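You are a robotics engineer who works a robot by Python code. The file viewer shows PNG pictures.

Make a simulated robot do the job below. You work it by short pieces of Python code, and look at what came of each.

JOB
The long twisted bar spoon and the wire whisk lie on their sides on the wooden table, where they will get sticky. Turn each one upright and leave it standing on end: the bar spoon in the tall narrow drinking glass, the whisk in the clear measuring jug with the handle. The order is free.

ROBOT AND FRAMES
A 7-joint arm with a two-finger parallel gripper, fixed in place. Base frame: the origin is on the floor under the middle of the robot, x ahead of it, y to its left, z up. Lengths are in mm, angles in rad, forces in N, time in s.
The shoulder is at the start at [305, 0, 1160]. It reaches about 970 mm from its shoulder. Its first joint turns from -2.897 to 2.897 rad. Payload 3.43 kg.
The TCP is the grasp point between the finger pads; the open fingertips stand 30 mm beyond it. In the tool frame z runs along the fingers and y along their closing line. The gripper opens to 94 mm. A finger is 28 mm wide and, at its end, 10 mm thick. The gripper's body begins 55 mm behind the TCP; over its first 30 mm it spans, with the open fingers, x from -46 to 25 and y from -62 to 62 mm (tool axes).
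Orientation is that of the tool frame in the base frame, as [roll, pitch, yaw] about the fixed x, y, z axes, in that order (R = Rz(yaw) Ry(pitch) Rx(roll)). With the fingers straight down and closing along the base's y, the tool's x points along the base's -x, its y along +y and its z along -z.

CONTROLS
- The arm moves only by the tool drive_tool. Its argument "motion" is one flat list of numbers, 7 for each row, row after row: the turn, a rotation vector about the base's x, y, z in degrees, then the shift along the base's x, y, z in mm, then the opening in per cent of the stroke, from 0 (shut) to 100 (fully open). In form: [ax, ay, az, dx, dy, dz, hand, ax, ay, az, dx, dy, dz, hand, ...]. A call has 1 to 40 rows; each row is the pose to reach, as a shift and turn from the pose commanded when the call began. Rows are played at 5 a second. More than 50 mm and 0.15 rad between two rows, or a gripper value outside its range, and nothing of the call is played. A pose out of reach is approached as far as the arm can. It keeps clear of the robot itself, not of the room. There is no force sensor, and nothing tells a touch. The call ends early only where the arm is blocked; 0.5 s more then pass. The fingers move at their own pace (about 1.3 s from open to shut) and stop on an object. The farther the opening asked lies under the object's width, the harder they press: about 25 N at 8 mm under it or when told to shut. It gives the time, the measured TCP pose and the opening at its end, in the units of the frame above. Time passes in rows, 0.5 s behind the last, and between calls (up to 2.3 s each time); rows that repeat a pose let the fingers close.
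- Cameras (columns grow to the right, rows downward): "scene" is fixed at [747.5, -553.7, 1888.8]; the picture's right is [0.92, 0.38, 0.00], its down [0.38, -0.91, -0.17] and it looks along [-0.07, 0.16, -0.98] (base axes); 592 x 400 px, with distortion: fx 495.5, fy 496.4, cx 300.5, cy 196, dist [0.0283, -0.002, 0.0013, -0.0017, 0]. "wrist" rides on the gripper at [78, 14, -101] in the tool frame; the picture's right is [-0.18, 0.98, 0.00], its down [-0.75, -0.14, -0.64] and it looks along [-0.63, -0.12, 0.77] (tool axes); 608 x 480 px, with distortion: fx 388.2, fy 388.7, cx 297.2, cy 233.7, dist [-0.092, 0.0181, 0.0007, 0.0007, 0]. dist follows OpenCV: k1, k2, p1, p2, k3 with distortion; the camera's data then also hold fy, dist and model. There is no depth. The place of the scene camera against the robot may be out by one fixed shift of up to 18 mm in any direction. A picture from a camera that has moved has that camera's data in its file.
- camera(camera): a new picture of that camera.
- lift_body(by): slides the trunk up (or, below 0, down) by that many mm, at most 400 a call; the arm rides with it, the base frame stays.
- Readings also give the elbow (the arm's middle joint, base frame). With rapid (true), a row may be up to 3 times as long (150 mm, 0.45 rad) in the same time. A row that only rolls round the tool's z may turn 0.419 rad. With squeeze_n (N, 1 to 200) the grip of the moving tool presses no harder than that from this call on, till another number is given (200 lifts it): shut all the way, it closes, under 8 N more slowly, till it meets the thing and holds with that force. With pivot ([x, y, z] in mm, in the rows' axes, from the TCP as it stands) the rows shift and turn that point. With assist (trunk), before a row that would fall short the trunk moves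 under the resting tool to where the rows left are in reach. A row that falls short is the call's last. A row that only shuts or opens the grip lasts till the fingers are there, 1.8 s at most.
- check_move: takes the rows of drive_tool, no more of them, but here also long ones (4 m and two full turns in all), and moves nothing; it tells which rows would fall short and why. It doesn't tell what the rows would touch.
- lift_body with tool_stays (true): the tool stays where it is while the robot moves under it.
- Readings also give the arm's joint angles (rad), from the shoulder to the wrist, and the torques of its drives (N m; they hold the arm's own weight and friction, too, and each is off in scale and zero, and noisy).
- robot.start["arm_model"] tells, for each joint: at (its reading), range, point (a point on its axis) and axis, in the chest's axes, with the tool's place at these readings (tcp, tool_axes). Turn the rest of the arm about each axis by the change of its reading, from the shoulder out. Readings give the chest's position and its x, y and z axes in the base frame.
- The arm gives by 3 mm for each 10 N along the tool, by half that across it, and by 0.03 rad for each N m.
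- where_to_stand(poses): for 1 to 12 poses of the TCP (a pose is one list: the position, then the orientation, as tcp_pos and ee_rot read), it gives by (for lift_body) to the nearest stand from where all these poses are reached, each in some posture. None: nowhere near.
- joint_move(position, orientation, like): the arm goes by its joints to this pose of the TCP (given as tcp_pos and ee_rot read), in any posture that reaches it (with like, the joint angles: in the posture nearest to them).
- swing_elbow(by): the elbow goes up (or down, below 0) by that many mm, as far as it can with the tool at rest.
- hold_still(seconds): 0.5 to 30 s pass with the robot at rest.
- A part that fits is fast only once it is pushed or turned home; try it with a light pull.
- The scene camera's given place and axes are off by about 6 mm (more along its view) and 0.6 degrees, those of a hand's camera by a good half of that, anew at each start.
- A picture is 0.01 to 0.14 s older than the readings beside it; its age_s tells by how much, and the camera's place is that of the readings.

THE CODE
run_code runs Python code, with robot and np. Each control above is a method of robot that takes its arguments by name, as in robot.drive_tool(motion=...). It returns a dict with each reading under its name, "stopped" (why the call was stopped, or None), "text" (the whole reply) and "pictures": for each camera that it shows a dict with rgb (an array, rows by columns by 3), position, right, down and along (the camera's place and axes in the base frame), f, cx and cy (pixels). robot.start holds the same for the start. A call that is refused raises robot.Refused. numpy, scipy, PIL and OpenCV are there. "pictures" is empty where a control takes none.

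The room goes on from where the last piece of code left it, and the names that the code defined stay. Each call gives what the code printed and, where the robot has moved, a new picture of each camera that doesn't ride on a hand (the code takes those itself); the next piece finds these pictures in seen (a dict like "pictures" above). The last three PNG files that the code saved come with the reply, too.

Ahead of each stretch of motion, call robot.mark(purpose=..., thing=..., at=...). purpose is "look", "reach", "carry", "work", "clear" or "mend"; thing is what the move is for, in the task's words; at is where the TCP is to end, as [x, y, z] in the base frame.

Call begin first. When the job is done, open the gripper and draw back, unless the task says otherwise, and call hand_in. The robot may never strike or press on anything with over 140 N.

Request:
begin()

```text
The code runs in /workdir/runs/start0.
time: 0.0
tcp_pos: [231.5, -448.1, 1186.1]
ee_rot: [3.14, -0.002, -3.141]
finger_gap: 94.0
joint angles: [0.775, 1.957, 1.264, 1.892, 1.103, 1.719, 0.379]
joint torques: [0.33, 19.67, -9.57, -3.6, 0.0, -0.09, 0.04]
elbow: [541.2, -285.1, 1321.0]
trunk travel left (down, up): [-275.0, 215.0]
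chest position: [306.9, -1.0, 1158.6]
chest axes: [[1.0, 0.0002, -0.0012], [-0.0002, 1.0, 0.0007], [0.0012, -0.0007, 1.0]]
at 0 s; pictures: scene
```

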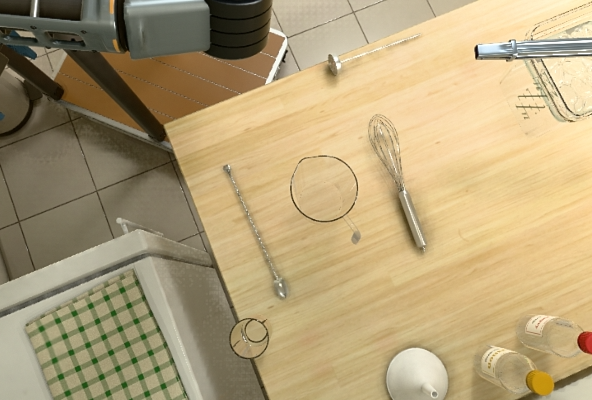

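```python
import numpy as np, cv2
from PIL import Image
print(robot.start.keys())
for k,v in robot.start.items():
    if k!='pictures': print(k, v)
P=robot.start['pictures']['scene']
print({k:v for k,v in P.items() if k!='rgb'})
im=Image.fromarray(P['rgb']); im.resize((1776,1200),Image.LANCZOS).save('s0.png')
w=robot.camera(camera='wrist')
W=w['pictures']['wrist']
print({k:v for k,v in W.items() if k!='rgb'})
Image.fromarray(W['rgb']).save('w0.png')
```

```text
dict_keys(['stopped', 'text', 'time', 'tcp_pos', 'ee_rot', 'finger_gap', 'joint angles', 'joint torques', 'elbow', 'trunk travel left (down, up)', 'chest position', 'chest axes', 'pictures', 'arm_model'])
stopped None
text time: 0.0
tcp_pos: [231.5, -448.1, 1186.1]
ee_rot: [3.14, -0.002, -3.141]
finger_gap: 94.0
joint angles: [0.775, 1.957, 1.264, 1.892, 1.103, 1.719, 0.379]
joint torques: [0.33, 19.67, -9.57, -3.6, 0.0, -0.09, 0.04]
elbow: [541.2, -285.1, 1321.0]
trunk travel left (down, up): [-275.0, 215.0]
chest position: [306.9, -1.0, 1158.6]
chest axes: [[1.0, 0.0002, -0.0012], [-0.0002, 1.0, 0.0007], [0.0012, -0.0007, 1.0]]
time 0.0
tcp_pos [231.5, -448.1, 1186.1]
ee_rot [3.14, -0.002, -3.141]
finger_gap 94.0
joint angles [0.775, 1.957, 1.264, 1.892, 1.103, 1.719, 0.379]
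joint torques [0.33, 19.67, -9.57, -3.6, 0.0, -0.09, 0.04]
elbow [541.2, -285.1, 1321.0]
trunk travel left (down, up) [-275.0, 215.0]
chest position [306.9, -1.0, 1158.6]
chest axes [[1.0, 0.0002, -0.0012], [-0.0002, 1.0, 0.0007], [0.0012, -0.0007, 1.0]]
arm_model {'at': [0.77562, 1.95617, 1.26344, 1.89159, 1.10392, 1.7188, 0.37856], 'range': [[-2.86234, 2.86234], [-1.46608, 2.16421], [-2.56563, 2.56563], [0.03491, 2.56563], [-2.86234, 2.86234], [-2.00713, 2.00713], [-3.00197, 3.00197]], 'point': [[-1.5, 0.9, 101.2], [-1.4, 0.9, 1.2], [78.5, -77.5, 46.8], [235.7, -283.8, 164.1], [145.9, -357.0, 198.3], [-77.4, -445.8, 233.9], [-77.3, -445.9, 163.9]], 'axis': [[0.0012, -0.0007, -1.0], [-0.7002, -0.714, -0.0003], [0.6612, -0.6486, 0.3772], [0.045, -0.4675, -0.8828], [-0.9192, -0.3655, 0.1468], [0.3697, -0.9292, 0.0011], [0.0011, -0.0007, -1.0]], 'slides': [False, False, False, False, False, False, False], 'tcp': [-77.1, -446.0, 28.9], 'tool_axes': [[-1.0, -0.0001, -0.0011], [-0.0001, 1.0, -0.0007], [0.0011, -0.0007, -1.0]]}
{'position': array([ 747.5, -553.7, 1888.8]), 'right': array([0.924 , 0.3823, 0.    ]), 'down': array([ 0.3766, -0.9102, -0.1723]), 'along': array([-0.0659,  0.1592, -0.985 ]), 'f': 495.5, 'cx': 300.5, 'cy': 196.0, 'fy': 496.4, 'dist': array([ 0.0283, -0.002 ,  0.0013, -0.0017,  0.    ]), 'model': 'radial', 'age_s': 0.044}
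{'position': array([ 152.7, -432.8, 1286. ]), 'right': array([1.843e-01, 9.829e-01, 9.000e-04]), 'down': array([ 0.7536, -0.1419,  0.6419]), 'along': array([ 0.631 , -0.1176, -0.7668]), 'f': 388.2, 'cx': 297.2, 'cy': 233.7, 'fy': 388.7, 'dist': array([-0.092 ,  0.0181,  0.0007,  0.0007,  0.    ]), 'model': 'radial', 'age_s': 0.041}
at 0 s; pictures: s0.png, w0.png
```

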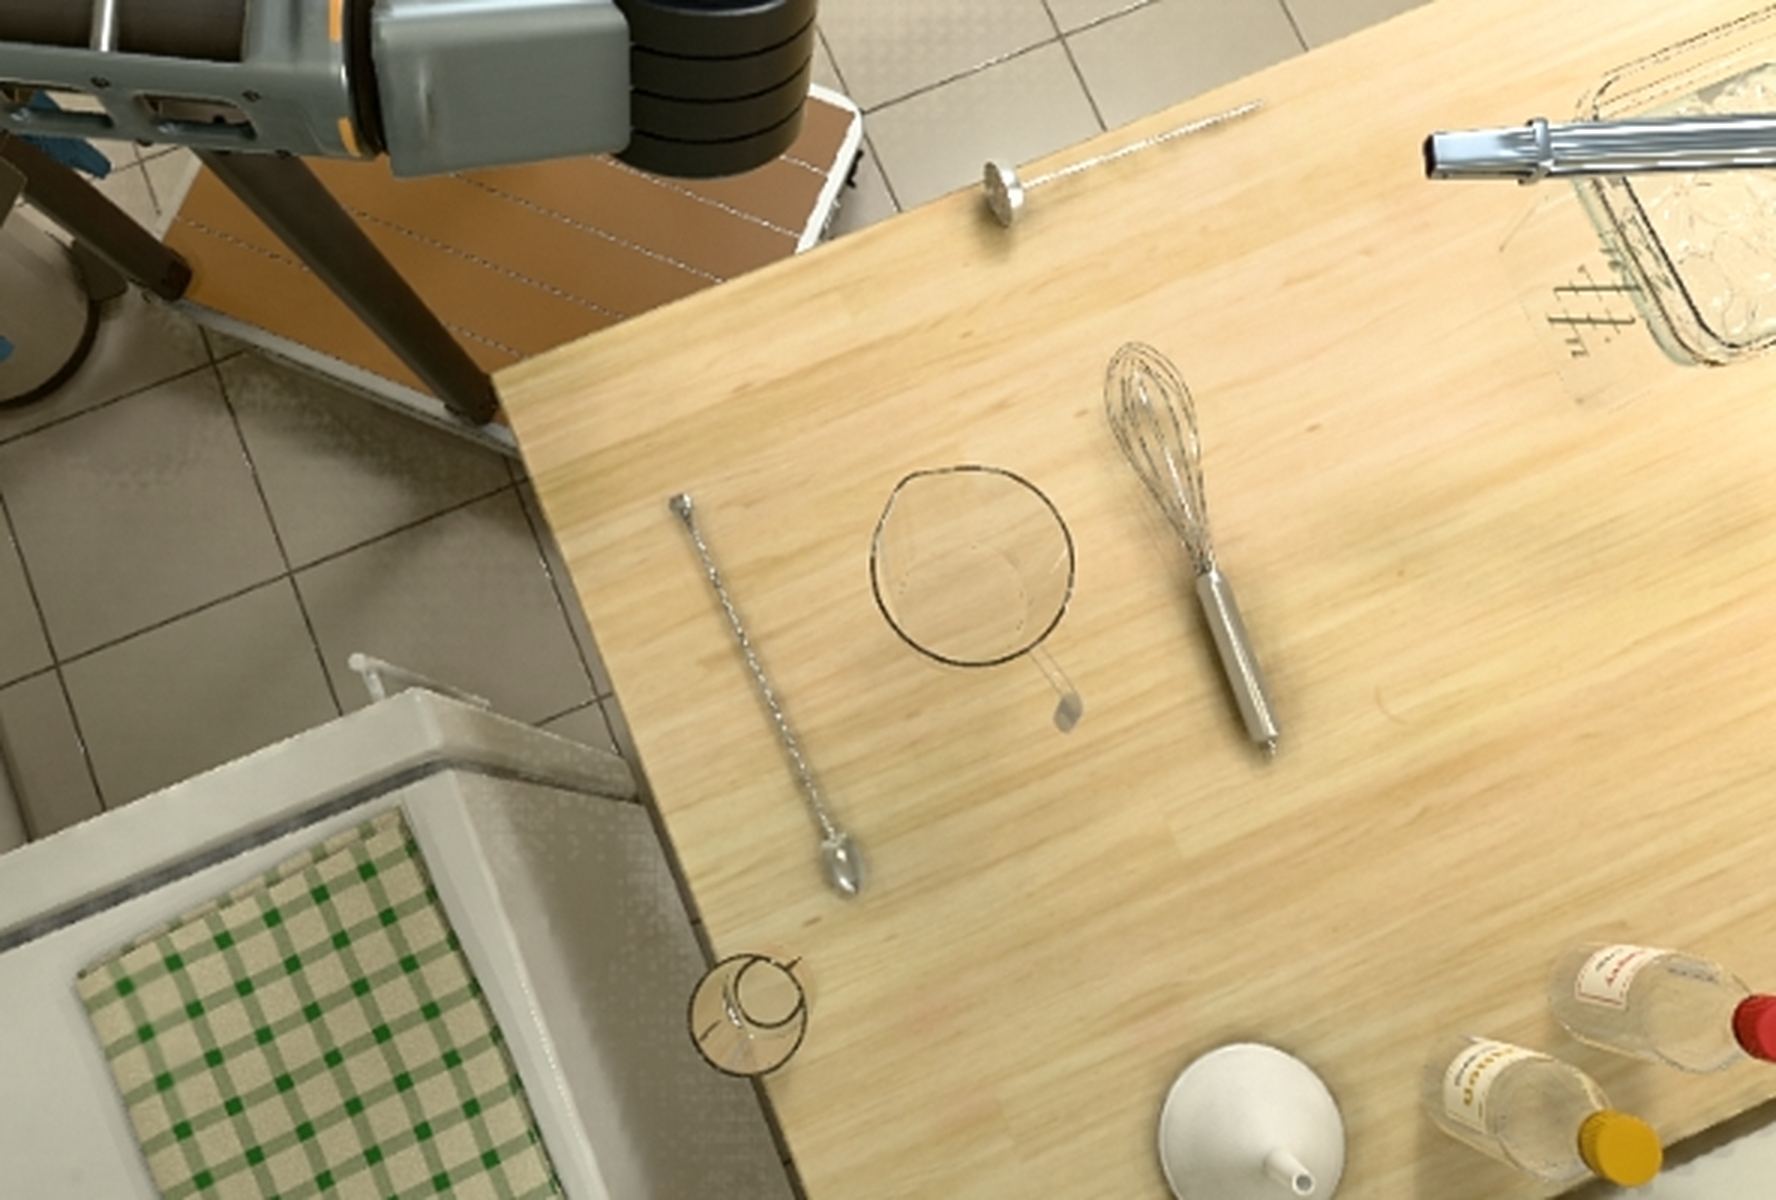

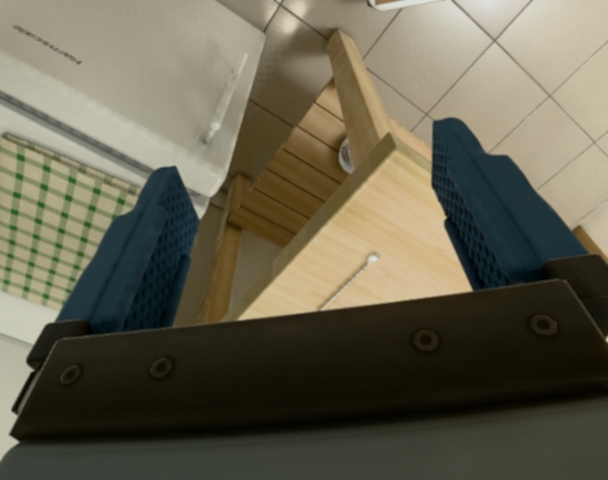

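```python
from scipy.spatial.transform import Rotation as Rot
def K(P): return np.array([[P['f'],0,P['cx']],[0,P['fy'],P['cy']],[0,0,1.]])
def Rc(P): return np.array([P['right'],P['down'],P['along']]).T
def ray(P,uv):
    n=cv2.undistortPoints(np.array([[uv]],float),K(P),np.array(P['dist'],float))[0,0]
    d=Rc(P)@np.array([n[0],n[1],1.]); return np.array(P['position'],float),d/np.linalg.norm(d)
def onz(P,uv,z):
    o,d=ray(P,uv); return o+d*(z-o[2])/d[2]
def proj(P,X):
    X=np.atleast_2d(np.array(X,float)); c=(X-P['position'])@Rc(P)
    return cv2.projectPoints(c,np.zeros(3),np.zeros(3),K(P),np.array(P['dist'],float))[0][:,0]
def tri(*obs):
    A=np.zeros((3,3));b=np.zeros(3);rs=[]
    for P,uv in obs:
        o,d=ray(P,uv);M=np.eye(3)-np.outer(d,d);A+=M;b+=M@o;rs.append((o,M))
    X=np.linalg.solve(A,b);return X,[round(float(np.linalg.norm(M@(X-o))),1) for o,M in rs]
def crop(P,box,s,name):
    x0,y0,x1,y1=box
    Image.fromarray(P['rgb']).crop(box).resize(((x1-x0)*s,(y1-y0)*s),Image.BICUBIC).save(name)
np.set_printoptions(precision=1,suppress=True)
S0=P;W0=W
crop(W0,(290,100,470,320),5,'a.png')
crop(S0,(150,110,330,380),5,'b.png')
crop(S0,(270,90,450,270),6,'c.png')
print(tri((S0,(164.7,125)),(W0,(393,134))))
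print(tri((S0,(226.5,167.5)),(W0,(373,259))))
```

```text
(array([ 359.2, -361.5,  885.9]), [0.7, 0.7])
(array([ 521.9, -399. ,  912.5]), [0.1, 0.1])
at 0 s; pictures: a.png, b.png, c.png
```

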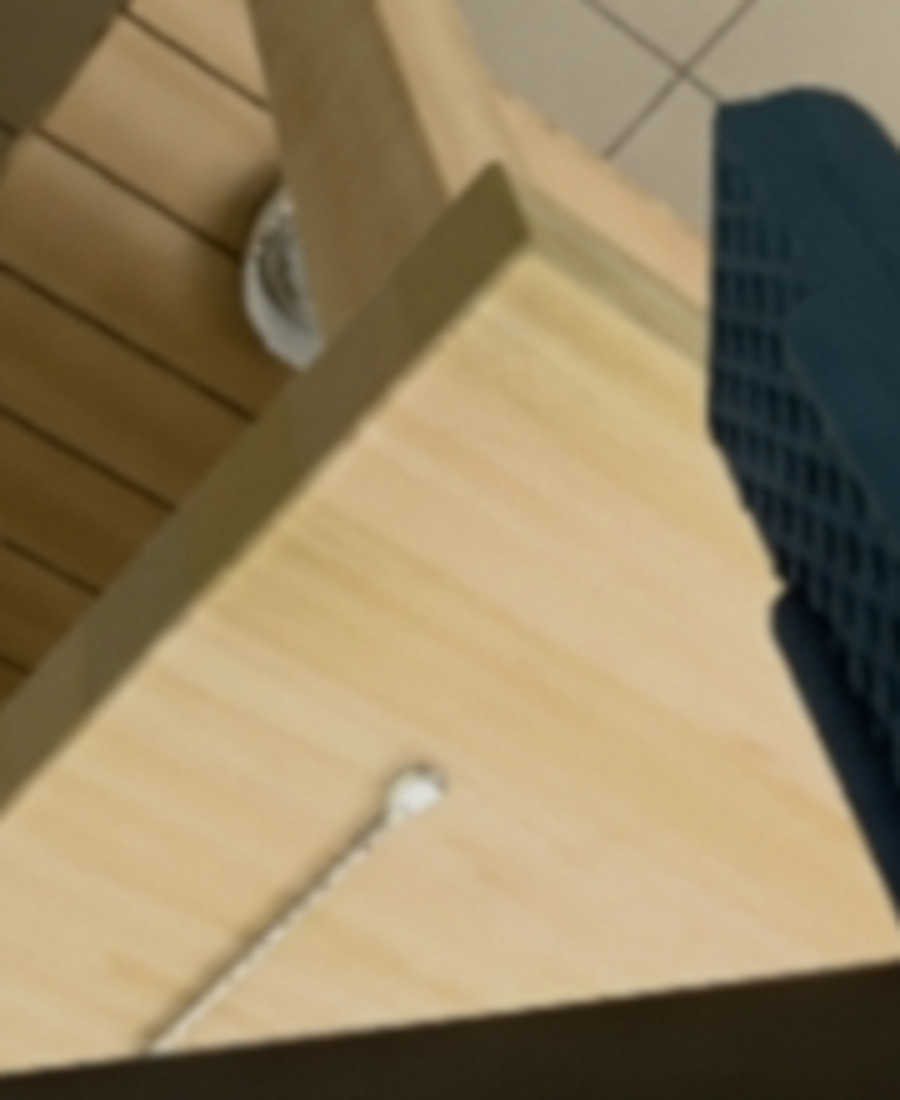

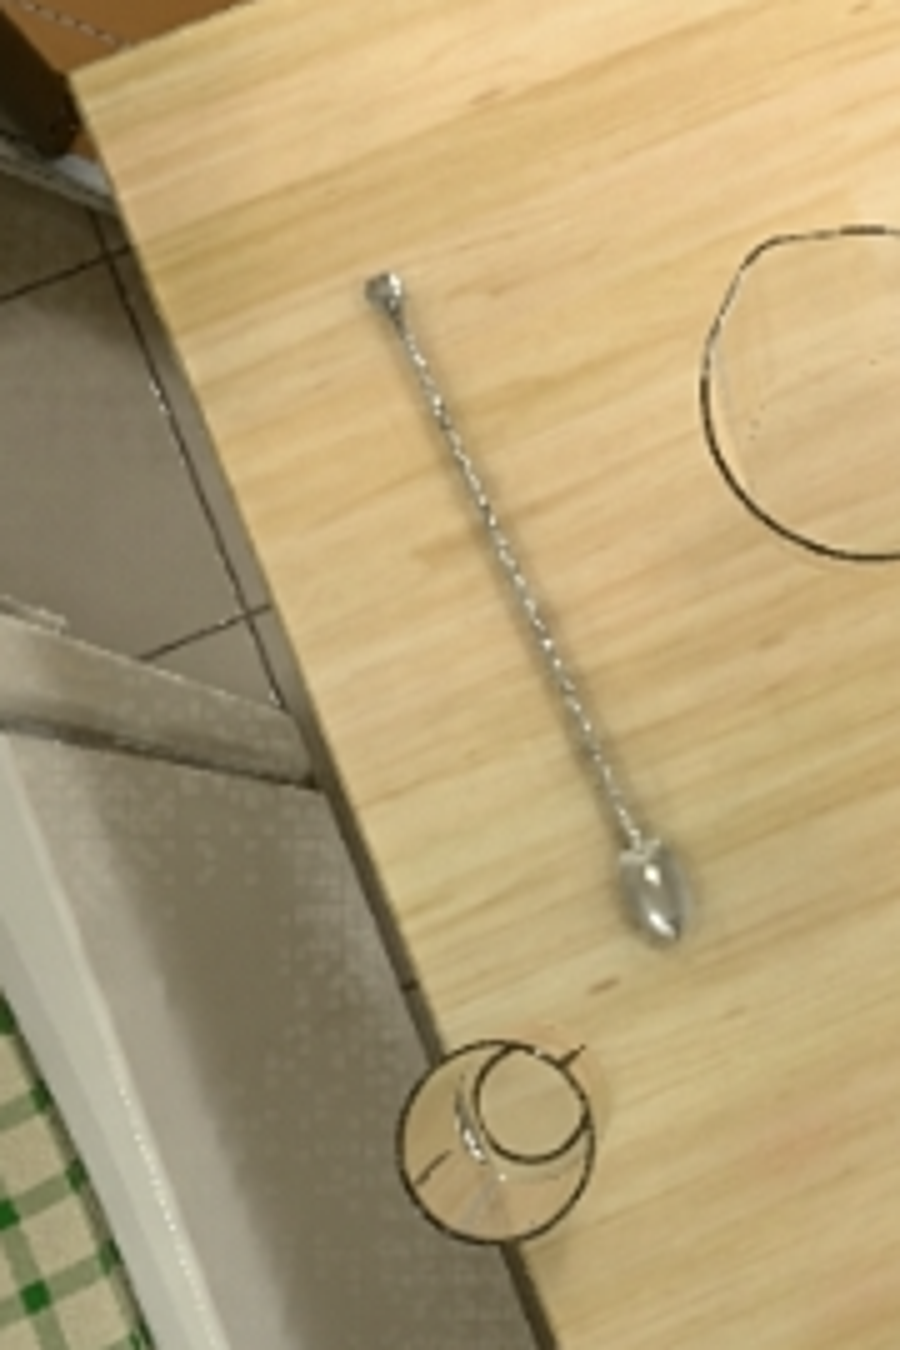

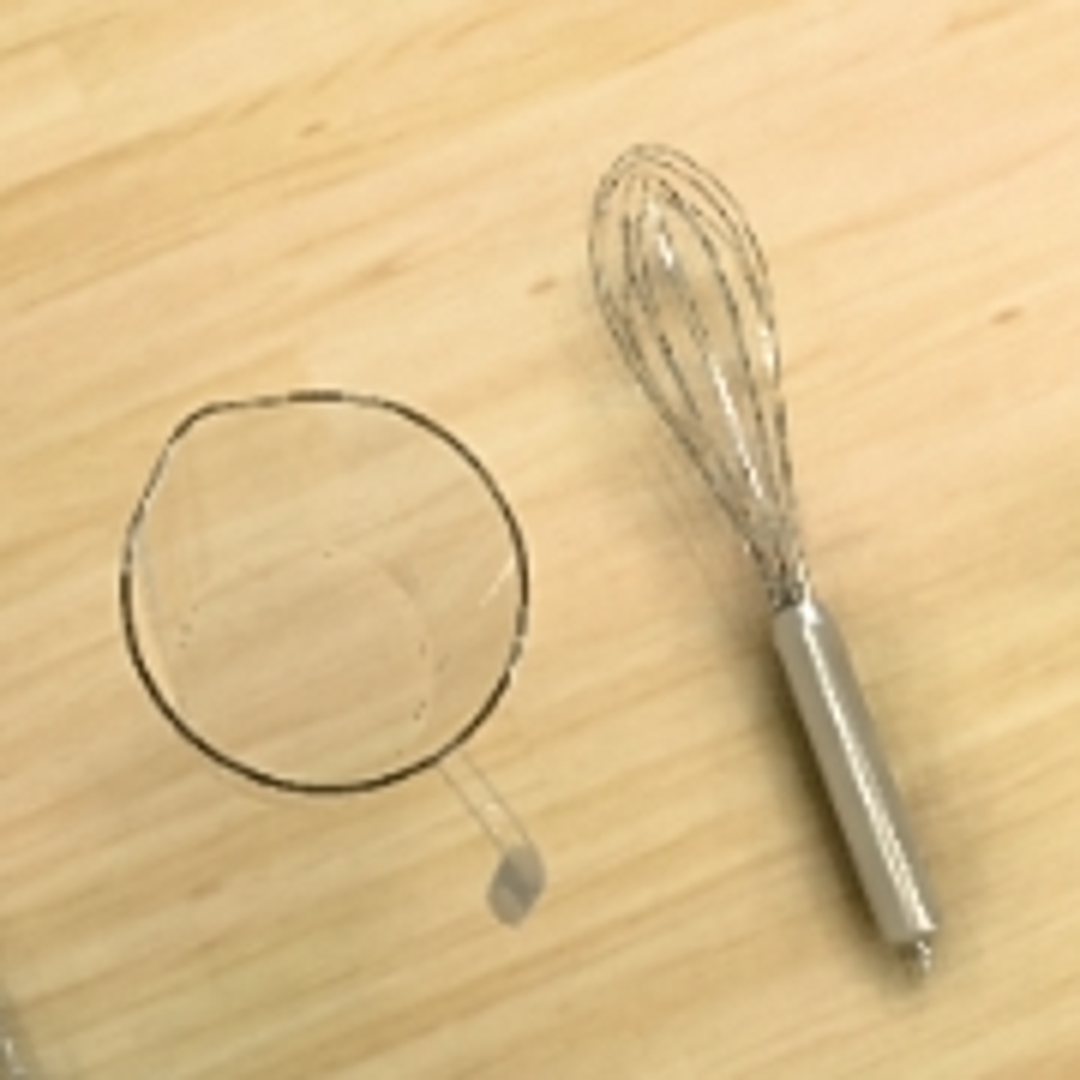

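```python
print(tri((S0,(163.9,124.5)),(W0,(395.9,148.1))))
print(tri((S0,(226.3,167.5)),(W0,(372.7,258.1))))
for zt in (900,910):
  print('zt',zt)
  for n,uv,h in [('corner',(163.9,124.5),0),('edge2',(260,379),0),('edge3',(480,0),0),('knob',(226.3,167.5),6),('neck',(277.3,279),4),('bowltip',(283,298.3),6),('wtip',(377,113.5),28),('wneck',(402,191),15),('wend',(421.7,245.5),10),('wring',(423.5,251),10),('glassbase',(255.7,330.3),10),('jugbase',(320,201),0),('funnel',(417,378),0),('thermo',(334,64),15),('thermotip',(421,34),0),('bottleY',(492,362),0),('bottleR',(533,333),0)]:
    print(n,onz(S0,uv,zt+h))
for z in (1000,1030,1060,1090):
    g=onz(S0,(249,338),z); print(z,'glassrim',g,np.linalg.norm(onz(S0,(229.5,338),z)-onz(S0,(268.3,338),z)),'jugrim',onz(S0,(324,188.3),z),np.linalg.norm(onz(S0,(290.3,188.3),z)-onz(S0,(357.3,188.3),z)))
g=S0['rgb'].astype(float)
from scipy.ndimage import gaussian_filter
def enh(P,box,s,name,gain=5):
    g=P['rgb'].astype(float).mean(2); d=g-gaussian_filter(g,6)
    x0,y0,x1,y1=box
    Image.fromarray(np.clip(128+gain*d,0,255).astype(np.uint8)).crop(box).resize(((x1-x0)*s,(y1-y0)*s),Image.BICUBIC).save(name)
ims=[robot.camera(camera='scene')['pictures']['scene']['rgb'].astype(float) for i in range(6)]
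SA=dict(S0);SA['rgb']=np.mean(ims,0).astype(np.uint8)
enh(SA,(275,140,385,260),9,'a.png',8)
crop(SA,(215,300,290,375),12,'b.png')
crop(SA,(440,0,592,160),6,'c.png')
```

```text
(array([ 365.4, -364. ,  907.1]), [0.5, 0.5])
(array([ 521.3, -399.1,  911.3]), [0.0, 0.0])
zt 900
corner [ 362.6 -363.2  900. ]
edge2 [ 744.9 -747.5  900. ]
edge3 [876.2 152.2 900. ]
knob [ 520.  -398.2  906. ]
neck [ 702.6 -564.   904. ]
bowltip [ 727.3 -593.6  906. ]
wtip [ 761.7 -182.5  928. ]
wneck [ 865.9 -309.4  915. ]
wend [ 940.3 -395.4  910. ]
wring [ 947.2 -404.2  910. ]
glassbase [ 702.4 -668.1  910. ]
jugbase [ 721.7 -388.3  900. ]
funnel [1019. -632.  900.]
thermo [ 640.2 -111.1  915. ]
thermotip [785.6  30.  900. ]
bottleY [1140.5 -549.8  900. ]
bottleR [1195.9 -469.   900. ]
zt 910
corner [ 366.5 -365.1  910. ]
edge2 [ 744.9 -745.6  910. ]
edge3 [874.9 145.  910. ]
knob [ 522.3 -399.8  916. ]
neck [ 703.1 -563.9  914. ]
bowltip [ 727.5 -593.2  916. ]
wtip [ 761.6 -186.4  938. ]
wneck [ 864.7 -311.9  925. ]
wend [ 938.3 -397.   920. ]
wring [ 945.2 -405.7  920. ]
glassbase [ 702.9 -666.9  920. ]
jugbase [ 722.  -389.9  910. ]
funnel [1016.3 -631.2  910. ]
thermo [ 641.3 -115.6  925. ]
thermotip [785.2  24.1 910. ]
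bottleY [1136.5 -549.9  910. ]
bottleR [1191.4 -469.8  910. ]
1000 glassrim [ 701.  -673.7 1000. ] 66.96867528714807 jugrim [ 722.2 -380.5 1000. ] 122.36299145649814
1030 glassrim [ 702.5 -669.7 1030. ] 64.70825645432366 jugrim [ 723.1 -386.3 1030. ] 118.23282747844355
1060 glassrim [ 704.1 -665.6 1060. ] 62.44783762149914 jugrim [ 724.  -392.2 1060. ] 114.10266350038889
1090 glassrim [ 705.7 -661.6 1090. ] 60.187418788674435 jugrim [ 724.8 -398.  1090. ] 109.97249952233427
at 0 s; pictures: a.png, b.png, c.png
```

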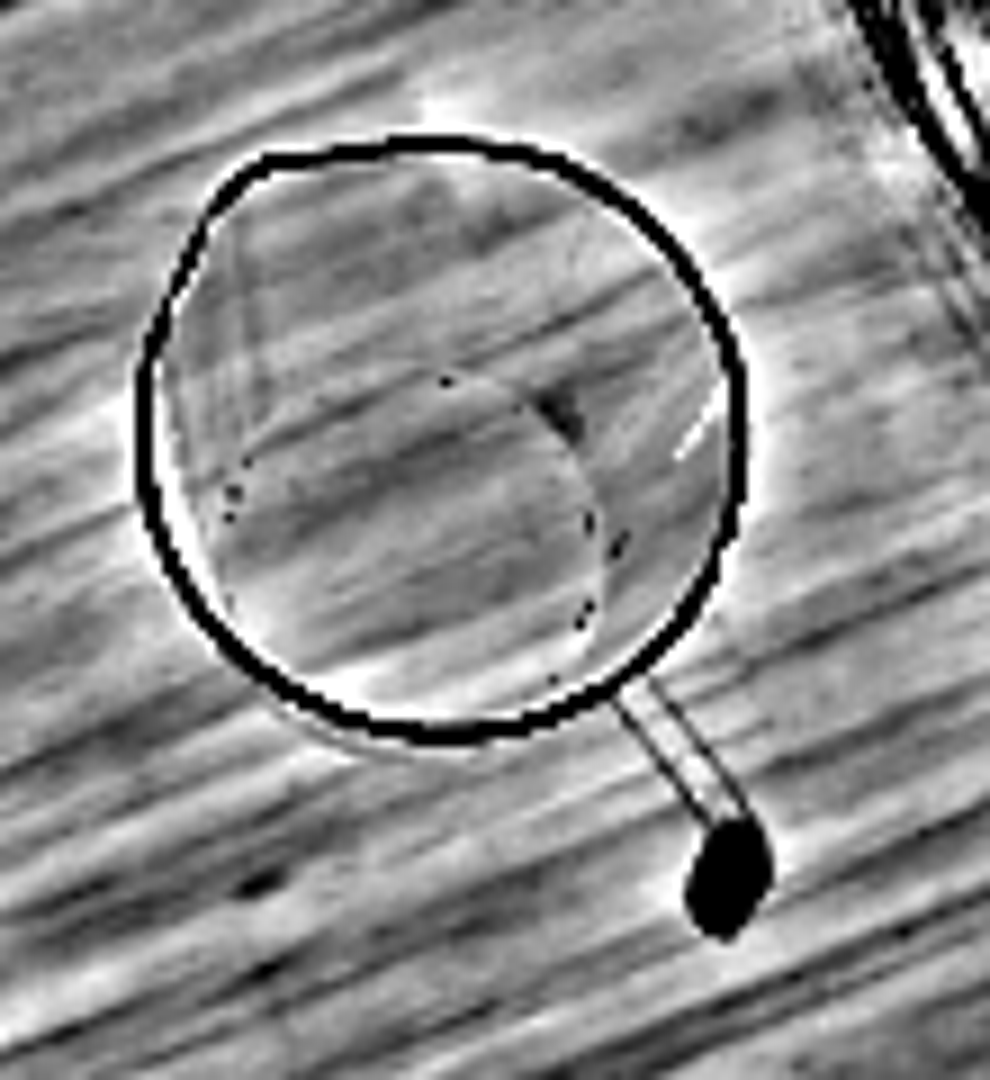

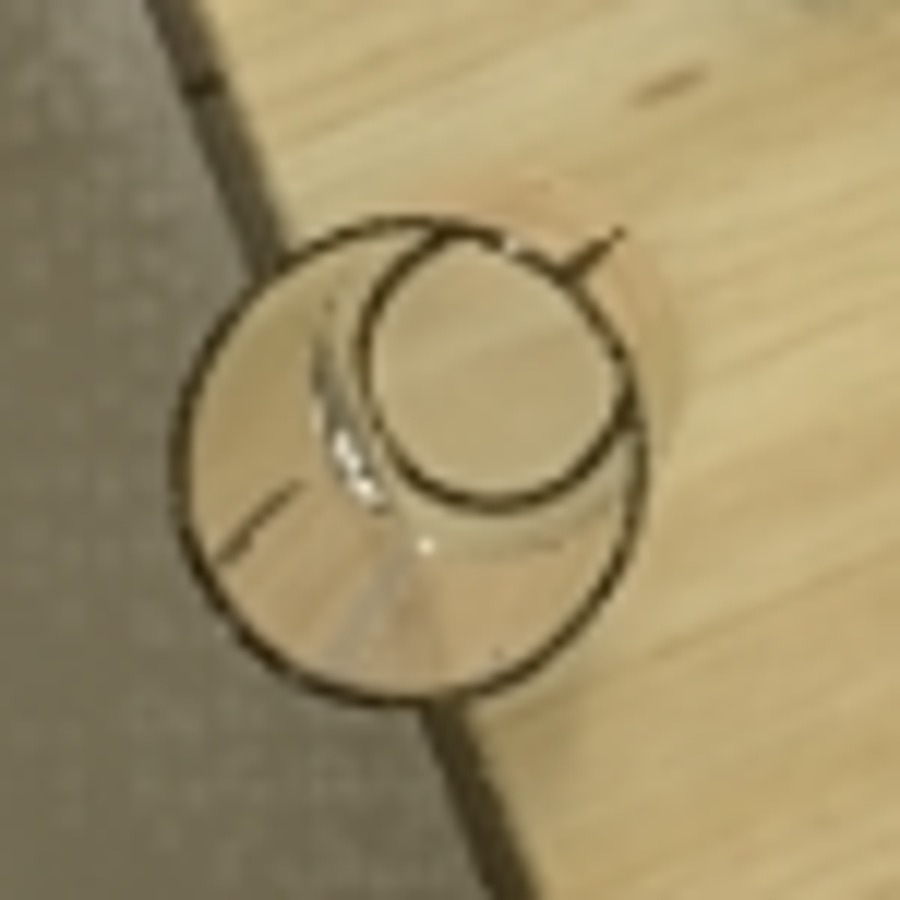

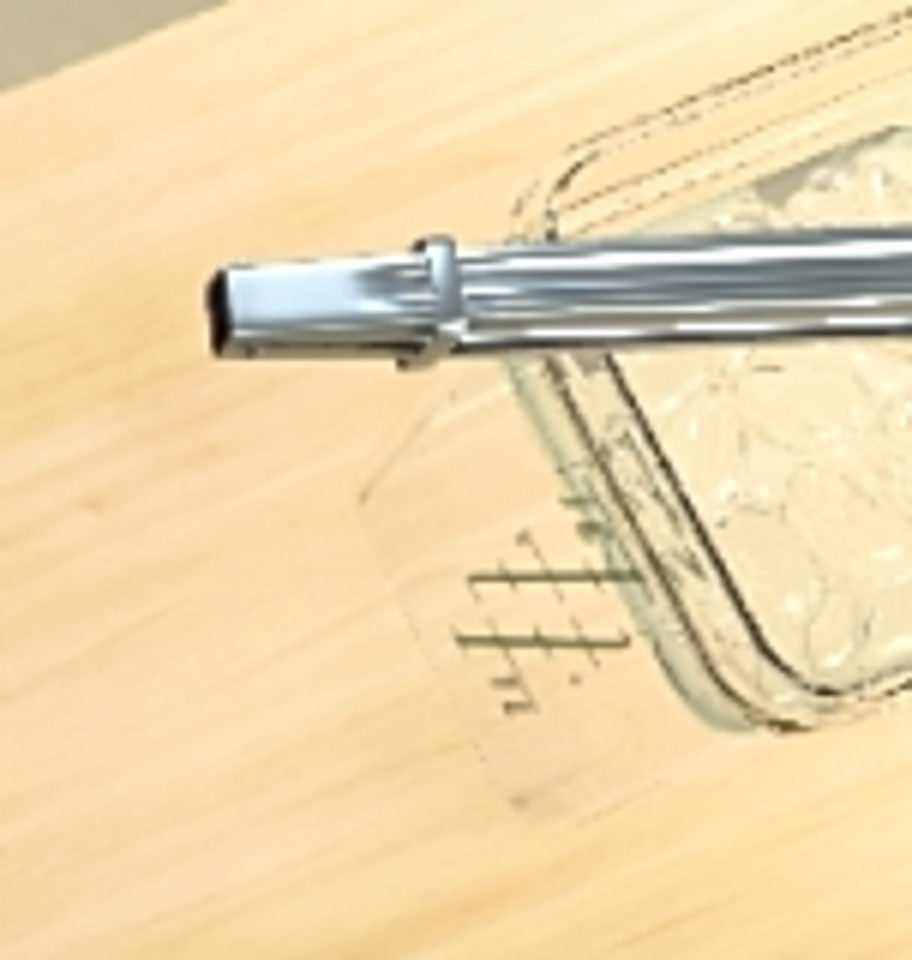

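```python
from scipy.spatial.transform import Slerp
from scipy.optimize import least_squares
from scipy.interpolate import CubicSpline, PchipInterpolator
AM=robot.start['arm_model']
q_at=np.array(AM['at']);PT=np.array(AM['point']);AX=np.array(AM['axis']);AX/=np.linalg.norm(AX,axis=1)[:,None];RG=np.array(AM['range'])
CH=np.array(robot.start['chest position']);CA=np.array(robot.start['chest axes']).T
def fk(q,ch=None):
    ch=CH if ch is None else ch
    R=np.eye(3);t=np.zeros(3);pts=[]
    for i in range(7):
        pts.append(R@PT[i]+t)
        Ri=Rot.from_rotvec(AX[i]*(q[i]-q_at[i])).as_matrix()
        t=R@(PT[i]-Ri@PT[i])+t;R=R@Ri
    return CA@(R@np.array(AM['tcp'])+t)+ch, CA@R@np.array(AM['tool_axes']).T, [CA@p+ch for p in pts]
def ik(p,R,q0,ch=None):
    def f(q):
        a,b,_=fk(q,ch);return np.r_[a-p,200*Rot.from_matrix(b@R.T).as_rotvec(),1.0*(q-q0)]
    s=least_squares(f,np.clip(q0,RG[:,0]+1e-3,RG[:,1]-1e-3),bounds=(RG[:,0],RG[:,1]));return s.x,np.linalg.norm(s.fun[:6])
def Rz(d): return Rot.from_euler('z',d,degrees=True).as_matrix()
def Ry(d): return Rot.from_euler('y',d,degrees=True).as_matrix()
Rdown=np.diag([-1.,1,-1])
def Rg(az,tilt): # camera behind (opposite az); fingers tilted toward az by tilt
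    return Rz(az)@Ry(-tilt)@Rdown
def Rh(az,dip): # fingers toward az, dip below horizontal, camera on top
    return Rz(az)@Ry(dip)@np.array([[0,0,1.],[0,-1,0],[1,0,0]])
def meas(r): return np.array(r['tcp_pos'],float),Rot.from_euler('xyz',r['ee_rot']).as_matrix()
cmd={'p':meas(robot.start)[0],'R':meas(robot.start)[1],'g':100.}
last=robot.start
def path(wps,v=36,w=0.12,start=None,ease=True):
    s=start or cmd
    ps=np.array([s['p']]+[x[0] for x in wps],float);Rs=Rot.from_matrix([s['R']]+[x[1] for x in wps]);gs=np.array([s['g']]+[x[2] for x in wps],float)
    d=[max(np.linalg.norm(ps[i+1]-ps[i])/v,(Rs[i+1]*Rs[i].inv()).magnitude()/w,0.3) for i in range(len(wps))]
    T=np.r_[0,np.cumsum(d)];pi=PchipInterpolator(T,ps);sl=Slerp(T,Rs)
    n=int(np.ceil(T[-1]))+(2 if ease else 0)
    sp=np.ones(n)
    if ease and n>=4: sp[0]=sp[-1]=0.35;sp[1]=sp[-2]=0.75
    ts=np.clip(np.cumsum(sp)/sp.sum()*T[-1],0,T[-1])
    return [(pi(t),sl(t).as_matrix(),float(np.interp(t,T,gs))) for t in ts]
def rows(poses,start=None):
    s=start or cmd;m=[]
    for p,R,g in poses:
        m+=list(Rot.from_matrix(R@s['R'].T).as_rotvec(degrees=True))+list(p-s['p'])+[g]
    return [float(x) for x in m]
def go(poses,**kw):
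    global last
    r=robot.drive_tool(motion=rows(poses),**kw);last=r
    cmd.update(p=np.array(poses[-1][0]),R=poses[-1][1],g=poses[-1][2])
    p,R=meas(r);print(r['text']);print('err',p-cmd['p'],Rot.from_matrix(R@cmd['R'].T).as_rotvec(degrees=True),'stopped',r['stopped'])
    return r
def sim(poses,q0,every=3):
    q=np.array(q0)
    for i,(p,R,g) in enumerate(poses):
        q,e=ik(p,R,q)
        if i%every==0 or i==len(poses)-1 or e>2: print(i,p,np.round(q,2).tolist(),round(e,1),'elbow',fk(q)[2][3],'wrist',fk(q)[2][5])
    return q
u=np.array([np.cos(np.radians(-43.3)),np.sin(np.radians(-43.3)),0])
G=np.array([561,-437,935.])
pa=path([((440,-385,1170),Rg(-43.3,25),70),((530,-408,1040),Rg(-43.3,15),45),(G,Rg(-43.3,15),35)])
q1=sim(pa,q_at)
st={'p':G,'R':Rg(-43.3,15),'g':0}
for mid in (-90,90):
  print('mid',mid)
  Rm=Rot.from_rotvec(np.radians(mid)*(u-[0,0,1])/2**.5).as_matrix()@st['R']
  pb=path([(G+[0,0,90],st['R'],0),((610,-520,1290),Rm,0),((703,-667,1320),Rh(-60,15),0),((715,-685,1140),Rh(-60,25),0)],start=st)
  q2=sim(pb,q1,4)
```

```text
0 [ 243.  -442.3 1186.1] [0.75, 1.95, 1.25, 1.92, 1.11, 1.73, 0.42] 0.0 elbow [ 551.9 -277.8 1321. ] wrist [ 239.4 -440.9 1391. ]
3 [ 327.9 -406.5 1183.3] [0.54, 1.92, 1.16, 2.1, 1.21, 1.83, 0.73] 0.0 elbow [ 606.7 -222.5 1313.6] wrist [ 295.4 -387.4 1384.8]
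6 [ 408.4 -387.  1175.2] [0.34, 1.86, 1.1, 2.25, 1.39, 1.87, 1.14] 0.0 elbow [ 653.4 -160.3 1290.5] wrist [ 352.4 -341.1 1367. ]
9 [ 478.  -389.5 1139.1] [0.19, 1.74, 1.15, 2.26, 1.55, 1.84, 1.46] 0.0 elbow [ 686.4 -109.4 1242. ] wrist [ 423.7 -338.3 1330.1]
12 [ 531.6 -408.8 1036.2] [0.12, 1.57, 1.36, 2.18, 1.72, 1.74, 1.63] 0.0 elbow [ 700.7  -87.1 1166.6] wrist [ 492.9 -372.4 1234.2]
15 [ 558.9 -433.3  946.9] [0.12, 1.46, 1.53, 2.09, 1.91, 1.63, 1.72] 0.0 elbow [ 698.4  -86.2 1115. ] wrist [ 520.2 -396.9 1144.9]
16 [ 561. -437.  935.] [0.12, 1.44, 1.55, 2.07, 1.93, 1.61, 1.72] 0.0 elbow [ 697.3  -87.6 1108.5] wrist [ 522.3 -400.5 1133. ]
mid -90
0 [ 561.  -437.   948.2] [0.12, 1.46, 1.53, 2.07, 1.91, 1.63, 1.72] 0.0 elbow [ 698.   -88.5 1116. ] wrist [ 522.3 -400.5 1146.1]
4 [ 562.  -438.6 1065.5] [0.12, 1.56, 1.29, 2.05, 1.7, 1.69, 1.62] 0.0 elbow [ 701.3  -84.2 1168.1] wrist [ 534.7 -388.4 1262.4]
8 [ 572.1 -456.1 1167. ] [0.1, 1.59, 1.07, 1.97, 1.61, 1.64, 1.32] 0.0 elbow [ 702.1  -75.8 1187.8] wrist [ 564.9 -365.3 1350.7]
12 [ 589.7 -485.9 1247.4] [0.13, 1.62, 0.94, 1.87, 1.65, 1.54, 0.98] 0.0 elbow [ 699.4  -82.7 1201.8] wrist [ 584.7 -355.6 1405.6]
16 [ 609.9 -519.8 1289.9] [0.17, 1.6, 0.9, 1.84, 1.83, 1.43, 0.59] 0.0 elbow [ 697.   -96.2 1196. ] wrist [ 588.9 -359.3 1415.6]
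20 [ 640.2 -568.5 1305.6] [0.25, 1.54, 0.88, 1.76, 2.07, 1.33, 0.21] 0.0 elbow [ 689.1 -128.6 1171.4] wrist [ 602.  -391.1 1400.9]
24 [ 678.  -628.2 1316.2] [0.39, 1.49, 0.85, 1.6, 2.35, 1.25, -0.18] 0.0 elbow [ 668.5 -179.  1152.8] wrist [ 611.6 -447.  1385.4]
28 [ 703.4 -667.5 1319.9] [0.52, 1.45, 0.8, 1.47, 2.64, 1.24, -0.59] 0.0 elbow [ 640.8 -225.8 1139.8] wrist [ 604.4 -496.3 1373.7]
32 [ 713.8 -683.4 1192.1] [0.51, 1.3, 0.88, 1.47, 2.67, 1.22, -0.59] 0.0 elbow [ 635.8 -218.6 1076.5] wrist [ 619.3 -519.8 1271.8]
34 [ 715. -685. 1140.] [0.5, 1.23, 0.92, 1.48, 2.69, 1.19, -0.59] 0.0 elbow [ 631.8 -212.1 1048.6] wrist [ 622.1 -524.1 1226.7]
mid 90
0 [ 561.  -437.   948.3] [0.12, 1.46, 1.53, 2.07, 1.91, 1.63, 1.72] 0.0 elbow [ 698.   -88.5 1116.2] wrist [ 522.3 -400.5 1146.3]
4 [ 562.1 -438.9 1067.2] [0.19, 1.66, 1.36, 2.01, 1.68, 1.78, 1.87] 0.0 elbow [ 692.2 -111.7 1202.6] wrist [ 509.8 -415.2 1264. ]
8 [ 573.2 -458.  1170.9] [0.3, 1.88, 1.34, 1.83, 1.61, 1.96, 2.34] 0.0 elbow [ 657.4 -149.7 1292.3] wrist [ 481.  -456.6 1353.9]
12 [ 591.5 -489.  1251.8] [0.4, 2.06, 1.41, 1.66, 1.71, 2.01, 2.89] 0.0 elbow [ 615.6 -172.4 1354.6] wrist [ 459.5 -491.6 1408.6]
14 [ 601.4 -505.8 1277.7] [0.42, 2.16, 1.51, 1.66, 1.75, 1.93, 3.0] 22.9 elbow [ 593.6 -171.  1386.9] wrist [ 442.4 -496.4 1407.4]
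15 [ 606.3 -513.9 1285.9] [0.43, 2.16, 1.53, 1.7, 1.82, 1.92, 3.0] 43.6 elbow [ 592.6 -173.2 1386.5] wrist [ 432.3 -494.7 1396. ]
16 [ 611.  -521.6 1290.8] [0.43, 2.16, 1.55, 1.74, 1.89, 1.91, 3.0] 62.6 elbow [ 592.6 -174.3 1385.8] wrist [ 424.7 -492.  1380.5]
17 [ 616.1 -529.9 1294.3] [0.43, 2.16, 1.58, 1.78, 1.98, 1.88, 3.0] 79.7 elbow [ 593.6 -173.7 1384.8] wrist [ 420.5 -487.8 1362.2]
18 [ 621.8 -539.3 1297.6] [0.42, 2.16, 1.62, 1.82, 2.07, 1.83, 3.0] 96.5 elbow [ 595.  -173.  1383.6] wrist [ 420.2 -484.2 1342.3]
19 [ 628.1 -549.4 1300.8] [0.42, 2.16, 1.66, 1.85, 2.18, 1.78, 3.0] 112.6 elbow [ 596.9 -171.8 1382.1] wrist [ 424.3 -481.1 1321. ]
20 [ 634.9 -560.2 1303.7] [0.41, 2.16, 1.72, 1.88, 2.3, 1.71, 3.0] 127.5 elbow [ 599.3 -169.9 1380.4] wrist [ 433.7 -478.2 1298.7]
21 [ 641.9 -571.4 1306.4] [0.4, 2.16, 1.78, 1.89, 2.44, 1.62, 3.0] 141.0 elbow [ 602.6 -166.6 1378.4] wrist [ 449.6 -475.3 1276.1]
22 [ 649.1 -582.8 1308.9] [0.38, 2.16, 1.85, 1.89, 2.6, 1.5, 3.0] 152.3 elbow [ 607.3 -160.9 1376.3] wrist [ 473.9 -471.5 1254.4]
23 [ 656.4 -594.4 1311.1] [0.34, 2.16, 1.91, 1.88, 2.79, 1.34, 3.0] 160.7 elbow [ 614.4 -149.9 1374.2] wrist [ 510.1 -465.1 1236.8]
24 [ 663.7 -605.8 1313.2] [0.35, 2.16, 1.96, 1.82, 2.86, 1.24, 3.0] 166.7 elbow [ 613.9 -152.8 1372.8] wrist [ 530.3 -472.8 1232.3]
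25 [ 670.8 -616.9 1314.9] [0.4, 2.16, 2.01, 1.75, 2.86, 1.19, 3.0] 174.4 elbow [ 607.2 -167.6 1371.2] wrist [ 539.1 -490.6 1229.3]
26 [ 677.5 -627.6 1316.5] [0.49, 2.16, 2.11, 1.65, 2.86, 1.16, 3.0] 183.4 elbow [ 594.2 -192.2 1368.4] wrist [ 548.  -516.4 1220.3]
27 [ 683.9 -637.6 1317.7] [0.8, 2.16, 2.57, 1.36, 2.86, 1.13, 3.0] 188.9 elbow [ 534.4 -268.7 1358. ] wrist [ 575.9 -580.1 1183.4]
28 [ 689.8 -646.7 1318.7] [0.8, 2.16, 2.57, 1.31, 2.86, 1.02, 3.0] 193.7 elbow [ 534.6 -268.5 1358. ] wrist [ 586.7 -585.7 1197.3]
29 [ 695.  -654.8 1319.4] [0.8, 2.16, 2.57, 1.25, 2.86, 0.89, 3.0] 201.0 elbow [ 535.2 -268.  1358. ] wrist [ 599.6 -590.8 1213.7]
30 [ 699.5 -661.7 1319.9] [0.79, 2.16, 2.57, 1.16, 2.86, 0.68, 3.0] 210.3 elbow [ 537.  -266.4 1358. ] wrist [ 621.3 -595.3 1240.1]
31 [ 703.1 -667.2 1320. ] [0.73, 2.16, 2.57, 0.57, 2.86, -0.74, 3.0] 206.2 elbow [ 552.9 -251.7 1358. ] wrist [ 748.9 -544.8 1427.7]
32 [ 706.1 -671.7 1308.4] [0.73, 2.16, 2.57, 0.61, 2.86, -0.7, 3.0] 202.7 elbow [ 554.4 -250.3 1358. ] wrist [ 747.  -548.7 1413. ]
33 [ 708.8 -675.8 1279.2] [0.72, 2.16, 2.57, 0.74, 2.86, -0.56, 3.0] 200.2 elbow [ 557.3 -247.3 1358. ] wrist [ 738.4 -557.3 1373.7]
34 [ 711.2 -679.4 1238.3] [0.71, 2.16, 2.57, 0.96, 2.86, -0.22, 3.0] 195.8 elbow [ 559.2 -245.4 1358. ] wrist [ 708.5 -567.5 1302. ]
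35 [ 713.2 -682.4 1191.4] [0.72, 2.16, 2.57, 1.32, 2.86, 0.45, 3.0] 185.3 elbow [ 555.3 -249.3 1358. ] wrist [ 631.4 -560.8 1195.6]
36 [ 714.5 -684.3 1155.9] [0.71, 2.16, 2.57, 1.39, 2.86, 0.49, 3.0] 177.6 elbow [ 558.3 -246.3 1358. ] wrist [ 621.6 -549.  1174.8]
37 [ 715. -685. 1140.] [0.71, 2.16, 2.57, 1.42, 2.86, 0.5, 3.0] 174.8 elbow [ 559.8 -244.8 1358. ] wrist [ 618.8 -543.8 1167.5]
at 0 s; pictures: none, as the robot has not moved
```

```python
p0,R0=meas(robot.start)
camT=R0.T@(W0['position']-p0);camR=R0.T@Rc(W0);print(camT,np.round(camR,3).tolist())
def vcam(p,R):
    V=dict(W0);V['position']=np.array(p)+R@camT;M=R@camR;V['right'],V['down'],V['along']=M.T;return V
pts={'knob':(521,-399,911),'bowl':(727,-593,910),'gbase':(703,-667,905),'grim':(704,-666,1055),'jbase':(722,-389,905),'jrim':(724,-390,1050),'wend':(940,-396,915),'wtip':(762,-184,930)}
for p,az,t in [((400,-400,1170),-30,25),((440,-385,1170),-43,25),((420,-400,1150),-30,30),((480,-400,1120),-43,28),((530,-408,1040),-43,20),((545,-422,990),-43,15)]:
    V=vcam(p,Rg(az,t));print(p,az,t,{k:np.round(proj(V,x)[0]).tolist() for k,x in pts.items()})
pa=path([((420,-400,1150),Rg(-32,30),100)])
print(len(pa));print(robot.check_move(motion=rows(pa))['text'])
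```

```text
[ 79.   15.5 -99.7] [[-0.185, -0.752, -0.632], [0.983, -0.141, -0.119], [0.0, -0.644, 0.765]]
(400, -400, 1170) -30 25 {'knob': [363.0, 1.0], 'bowl': [323.0, 180.0], 'gbase': [276.0, 190.0], 'grim': [283.0, 282.0], 'jbase': [454.0, 109.0], 'jrim': [488.0, 213.0], 'wend': [496.0, 185.0], 'wtip': [657.0, 56.0]}
(440, -385, 1170) -43 25 {'knob': [341.0, -36.0], 'bowl': [354.0, 164.0], 'gbase': [308.0, 181.0], 'grim': [319.0, 274.0], 'jbase': [481.0, 66.0], 'jrim': [528.0, 178.0], 'wend': [555.0, 145.0], 'wtip': [744.0, -54.0]}
(420, -400, 1150) -30 30 {'knob': [352.0, -32.0], 'bowl': [313.0, 160.0], 'gbase': [263.0, 171.0], 'grim': [271.0, 268.0], 'jbase': [451.0, 85.0], 'jrim': [485.0, 201.0], 'wend': [493.0, 163.0], 'wtip': [674.0, 29.0]}
(480, -400, 1120) -43 28 {'knob': [320.0, -66.0], 'bowl': [344.0, 165.0], 'gbase': [293.0, 183.0], 'grim': [305.0, 290.0], 'jbase': [490.0, 57.0], 'jrim': [544.0, 196.0], 'wend': [568.0, 144.0], 'wtip': [852.0, -104.0]}
(530, -408, 1040) -43 20 {'knob': [276.0, -13.0], 'bowl': [331.0, 249.0], 'gbase': [275.0, 266.0], 'grim': [282.0, 399.0], 'jbase': [500.0, 133.0], 'jrim': [579.0, 317.0], 'wend': [593.0, 226.0], 'wtip': [1025.0, -79.0]}
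(545, -422, 990) -43 15 {'knob': [272.0, 13.0], 'bowl': [338.0, 308.0], 'gbase': [275.0, 324.0], 'grim': [279.0, 484.0], 'jbase': [536.0, 184.0], 'jrim': [653.0, 422.0], 'wend': [631.0, 282.0], 'wtip': [1593.0, -175.0]}
9
would fall short: row 7, 8, 9 (row 7: the arm would meet the robot's body; short by 8.0 mm and 0.035 rad; the last pose is in reach with the trunk moved by 50.0 mm; with assist the robot looks for a place from which the rows are in reach)
at 0 s; pictures: scene
```

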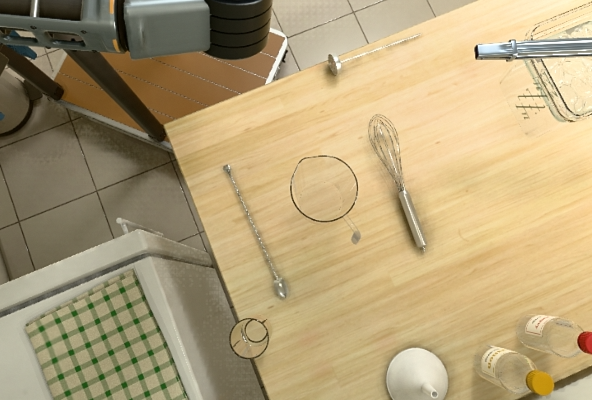

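```python
def chk(poses):
    t=robot.check_move(motion=rows(poses))['text'];print(t);return t
for p,az,t in [((440,-420,1150),-25,24),((450,-420,1160),-20,22),((470,-420,1130),-30,24),((430,-430,1170),-15,20)]:
    V=vcam(p,Rg(az,t));print(p,az,t,{k:np.round(proj(V,x)[0]).tolist() for k,x in pts.items()})
    chk(path([(p,Rg(az,t),100)]))
for tilt in (10,15):
  R1=Rg(-43.3,tilt)
  Rm=Rot.from_rotvec(np.radians(-90)*(u-[0,0,1])/2**.5).as_matrix()@R1
  for az in (-60,-80):
    chk([(np.array(a,float),b,c) for a,b,c in [((450,-420,1160),Rg(-20,22),100),((540,-425,1020),R1,50),(G,R1,30),(G+[0,0,90],R1,0),((610,-520,1290),Rm,0),((703,-667,1320),Rh(az,tilt),0),((715,-685,1140),Rh(az,tilt+10),0)]])
```

```text
(440, -420, 1150) -25 24 {'knob': [356.0, -23.0], 'bowl': [299.0, 183.0], 'gbase': [247.0, 192.0], 'grim': [250.0, 293.0], 'jbase': [443.0, 112.0], 'jrim': [479.0, 225.0], 'wend': [479.0, 197.0], 'wtip': [657.0, 67.0]}
every row is in reach
(450, -420, 1160) -20 22 {'knob': [343.0, -21.0], 'bowl': [276.0, 185.0], 'gbase': [222.0, 192.0], 'grim': [221.0, 293.0], 'jbase': [420.0, 121.0], 'jrim': [452.0, 230.0], 'wend': [451.0, 210.0], 'wtip': [620.0, 89.0]}
every row is in reach
(470, -420, 1130) -30 24 {'knob': [344.0, -48.0], 'bowl': [308.0, 184.0], 'gbase': [255.0, 196.0], 'grim': [259.0, 303.0], 'jbase': [459.0, 99.0], 'jrim': [503.0, 224.0], 'wend': [507.0, 190.0], 'wtip': [712.0, 29.0]}
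every row is in reach
(430, -430, 1170) -15 20 {'knob': [355.0, 6.0], 'bowl': [270.0, 195.0], 'gbase': [217.0, 199.0], 'grim': [213.0, 297.0], 'jbase': [411.0, 142.0], 'jrim': [440.0, 244.0], 'wend': [433.0, 228.0], 'wtip': [592.0, 123.0]}
every row is in reach
every row is in reach
every row is in reach
every row is in reach
every row is in reach
at 0 s; pictures: scene
```

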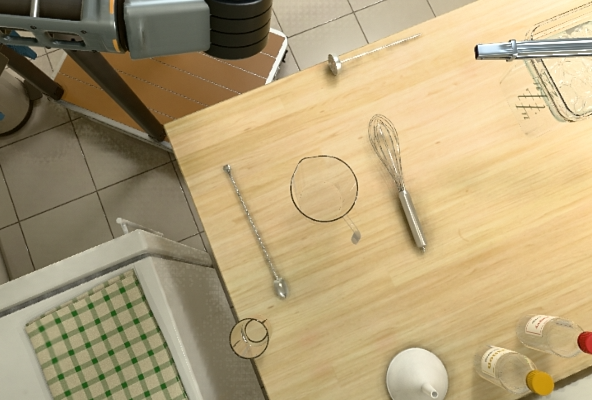

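```python
pA=np.array([420,-438,1165.]);RA=Rg(-24,23)
V=vcam(pA,RA);print({k:np.round(proj(V,x)[0]).tolist() for k,x in pts.items()})
pa=path([(pA,RA,100)])
if 'every row' in chk(pa):
    robot.mark(purpose='reach',thing='bar spoon',at=[561,-437,935])
    r=go(pa)
    def shot(cam,n=3):
        Ps=[robot.camera(camera=cam)['pictures'][cam] for i in range(n)]
        P=dict(Ps[-1]);P['rgb']=np.mean([x['rgb'].astype(float) for x in Ps],0).round().astype(np.uint8);return P
    W1=shot('wrist');S1=shot('scene')
    crop(W1,(0,0,608,360),3,'a.png')
```

```text
{'knob': [383.0, -18.0], 'bowl': [313.0, 181.0], 'gbase': [262.0, 190.0], 'grim': [266.0, 287.0], 'jbase': [456.0, 113.0], 'jrim': [492.0, 220.0], 'wend': [485.0, 198.0], 'wtip': [659.0, 72.0]}
every row is in reach
time: 2.9
tcp_pos: [418.5, -436.7, 1164.7]
ee_rot: [3.141, 0.404, 2.723]
finger_gap: 94.0
joint angles: [0.429, 1.932, 1.264, 2.093, 1.45, 1.861, 1.026]
joint torques: [0.48, 18.93, -9.32, -3.45, 0.3, 0.23, 0.06]
elbow: [626.8, -189.6, 1312.3]
joints allow a turn about the tool's z of: [1.92, -2.269]
trunk travel left (down, up): [-275.0, 215.0]
chest position: [307.1, -0.8, 1158.2]
chest axes: [[1.0, 0.0, -0.0014], [0.0, 1.0, 0.0006], [0.0014, -0.0006, 1.0]]
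err [-1.5  1.3 -0.3] [-0.  -0.1  0. ] stopped None
at 3 s; pictures: scene, a.png
```

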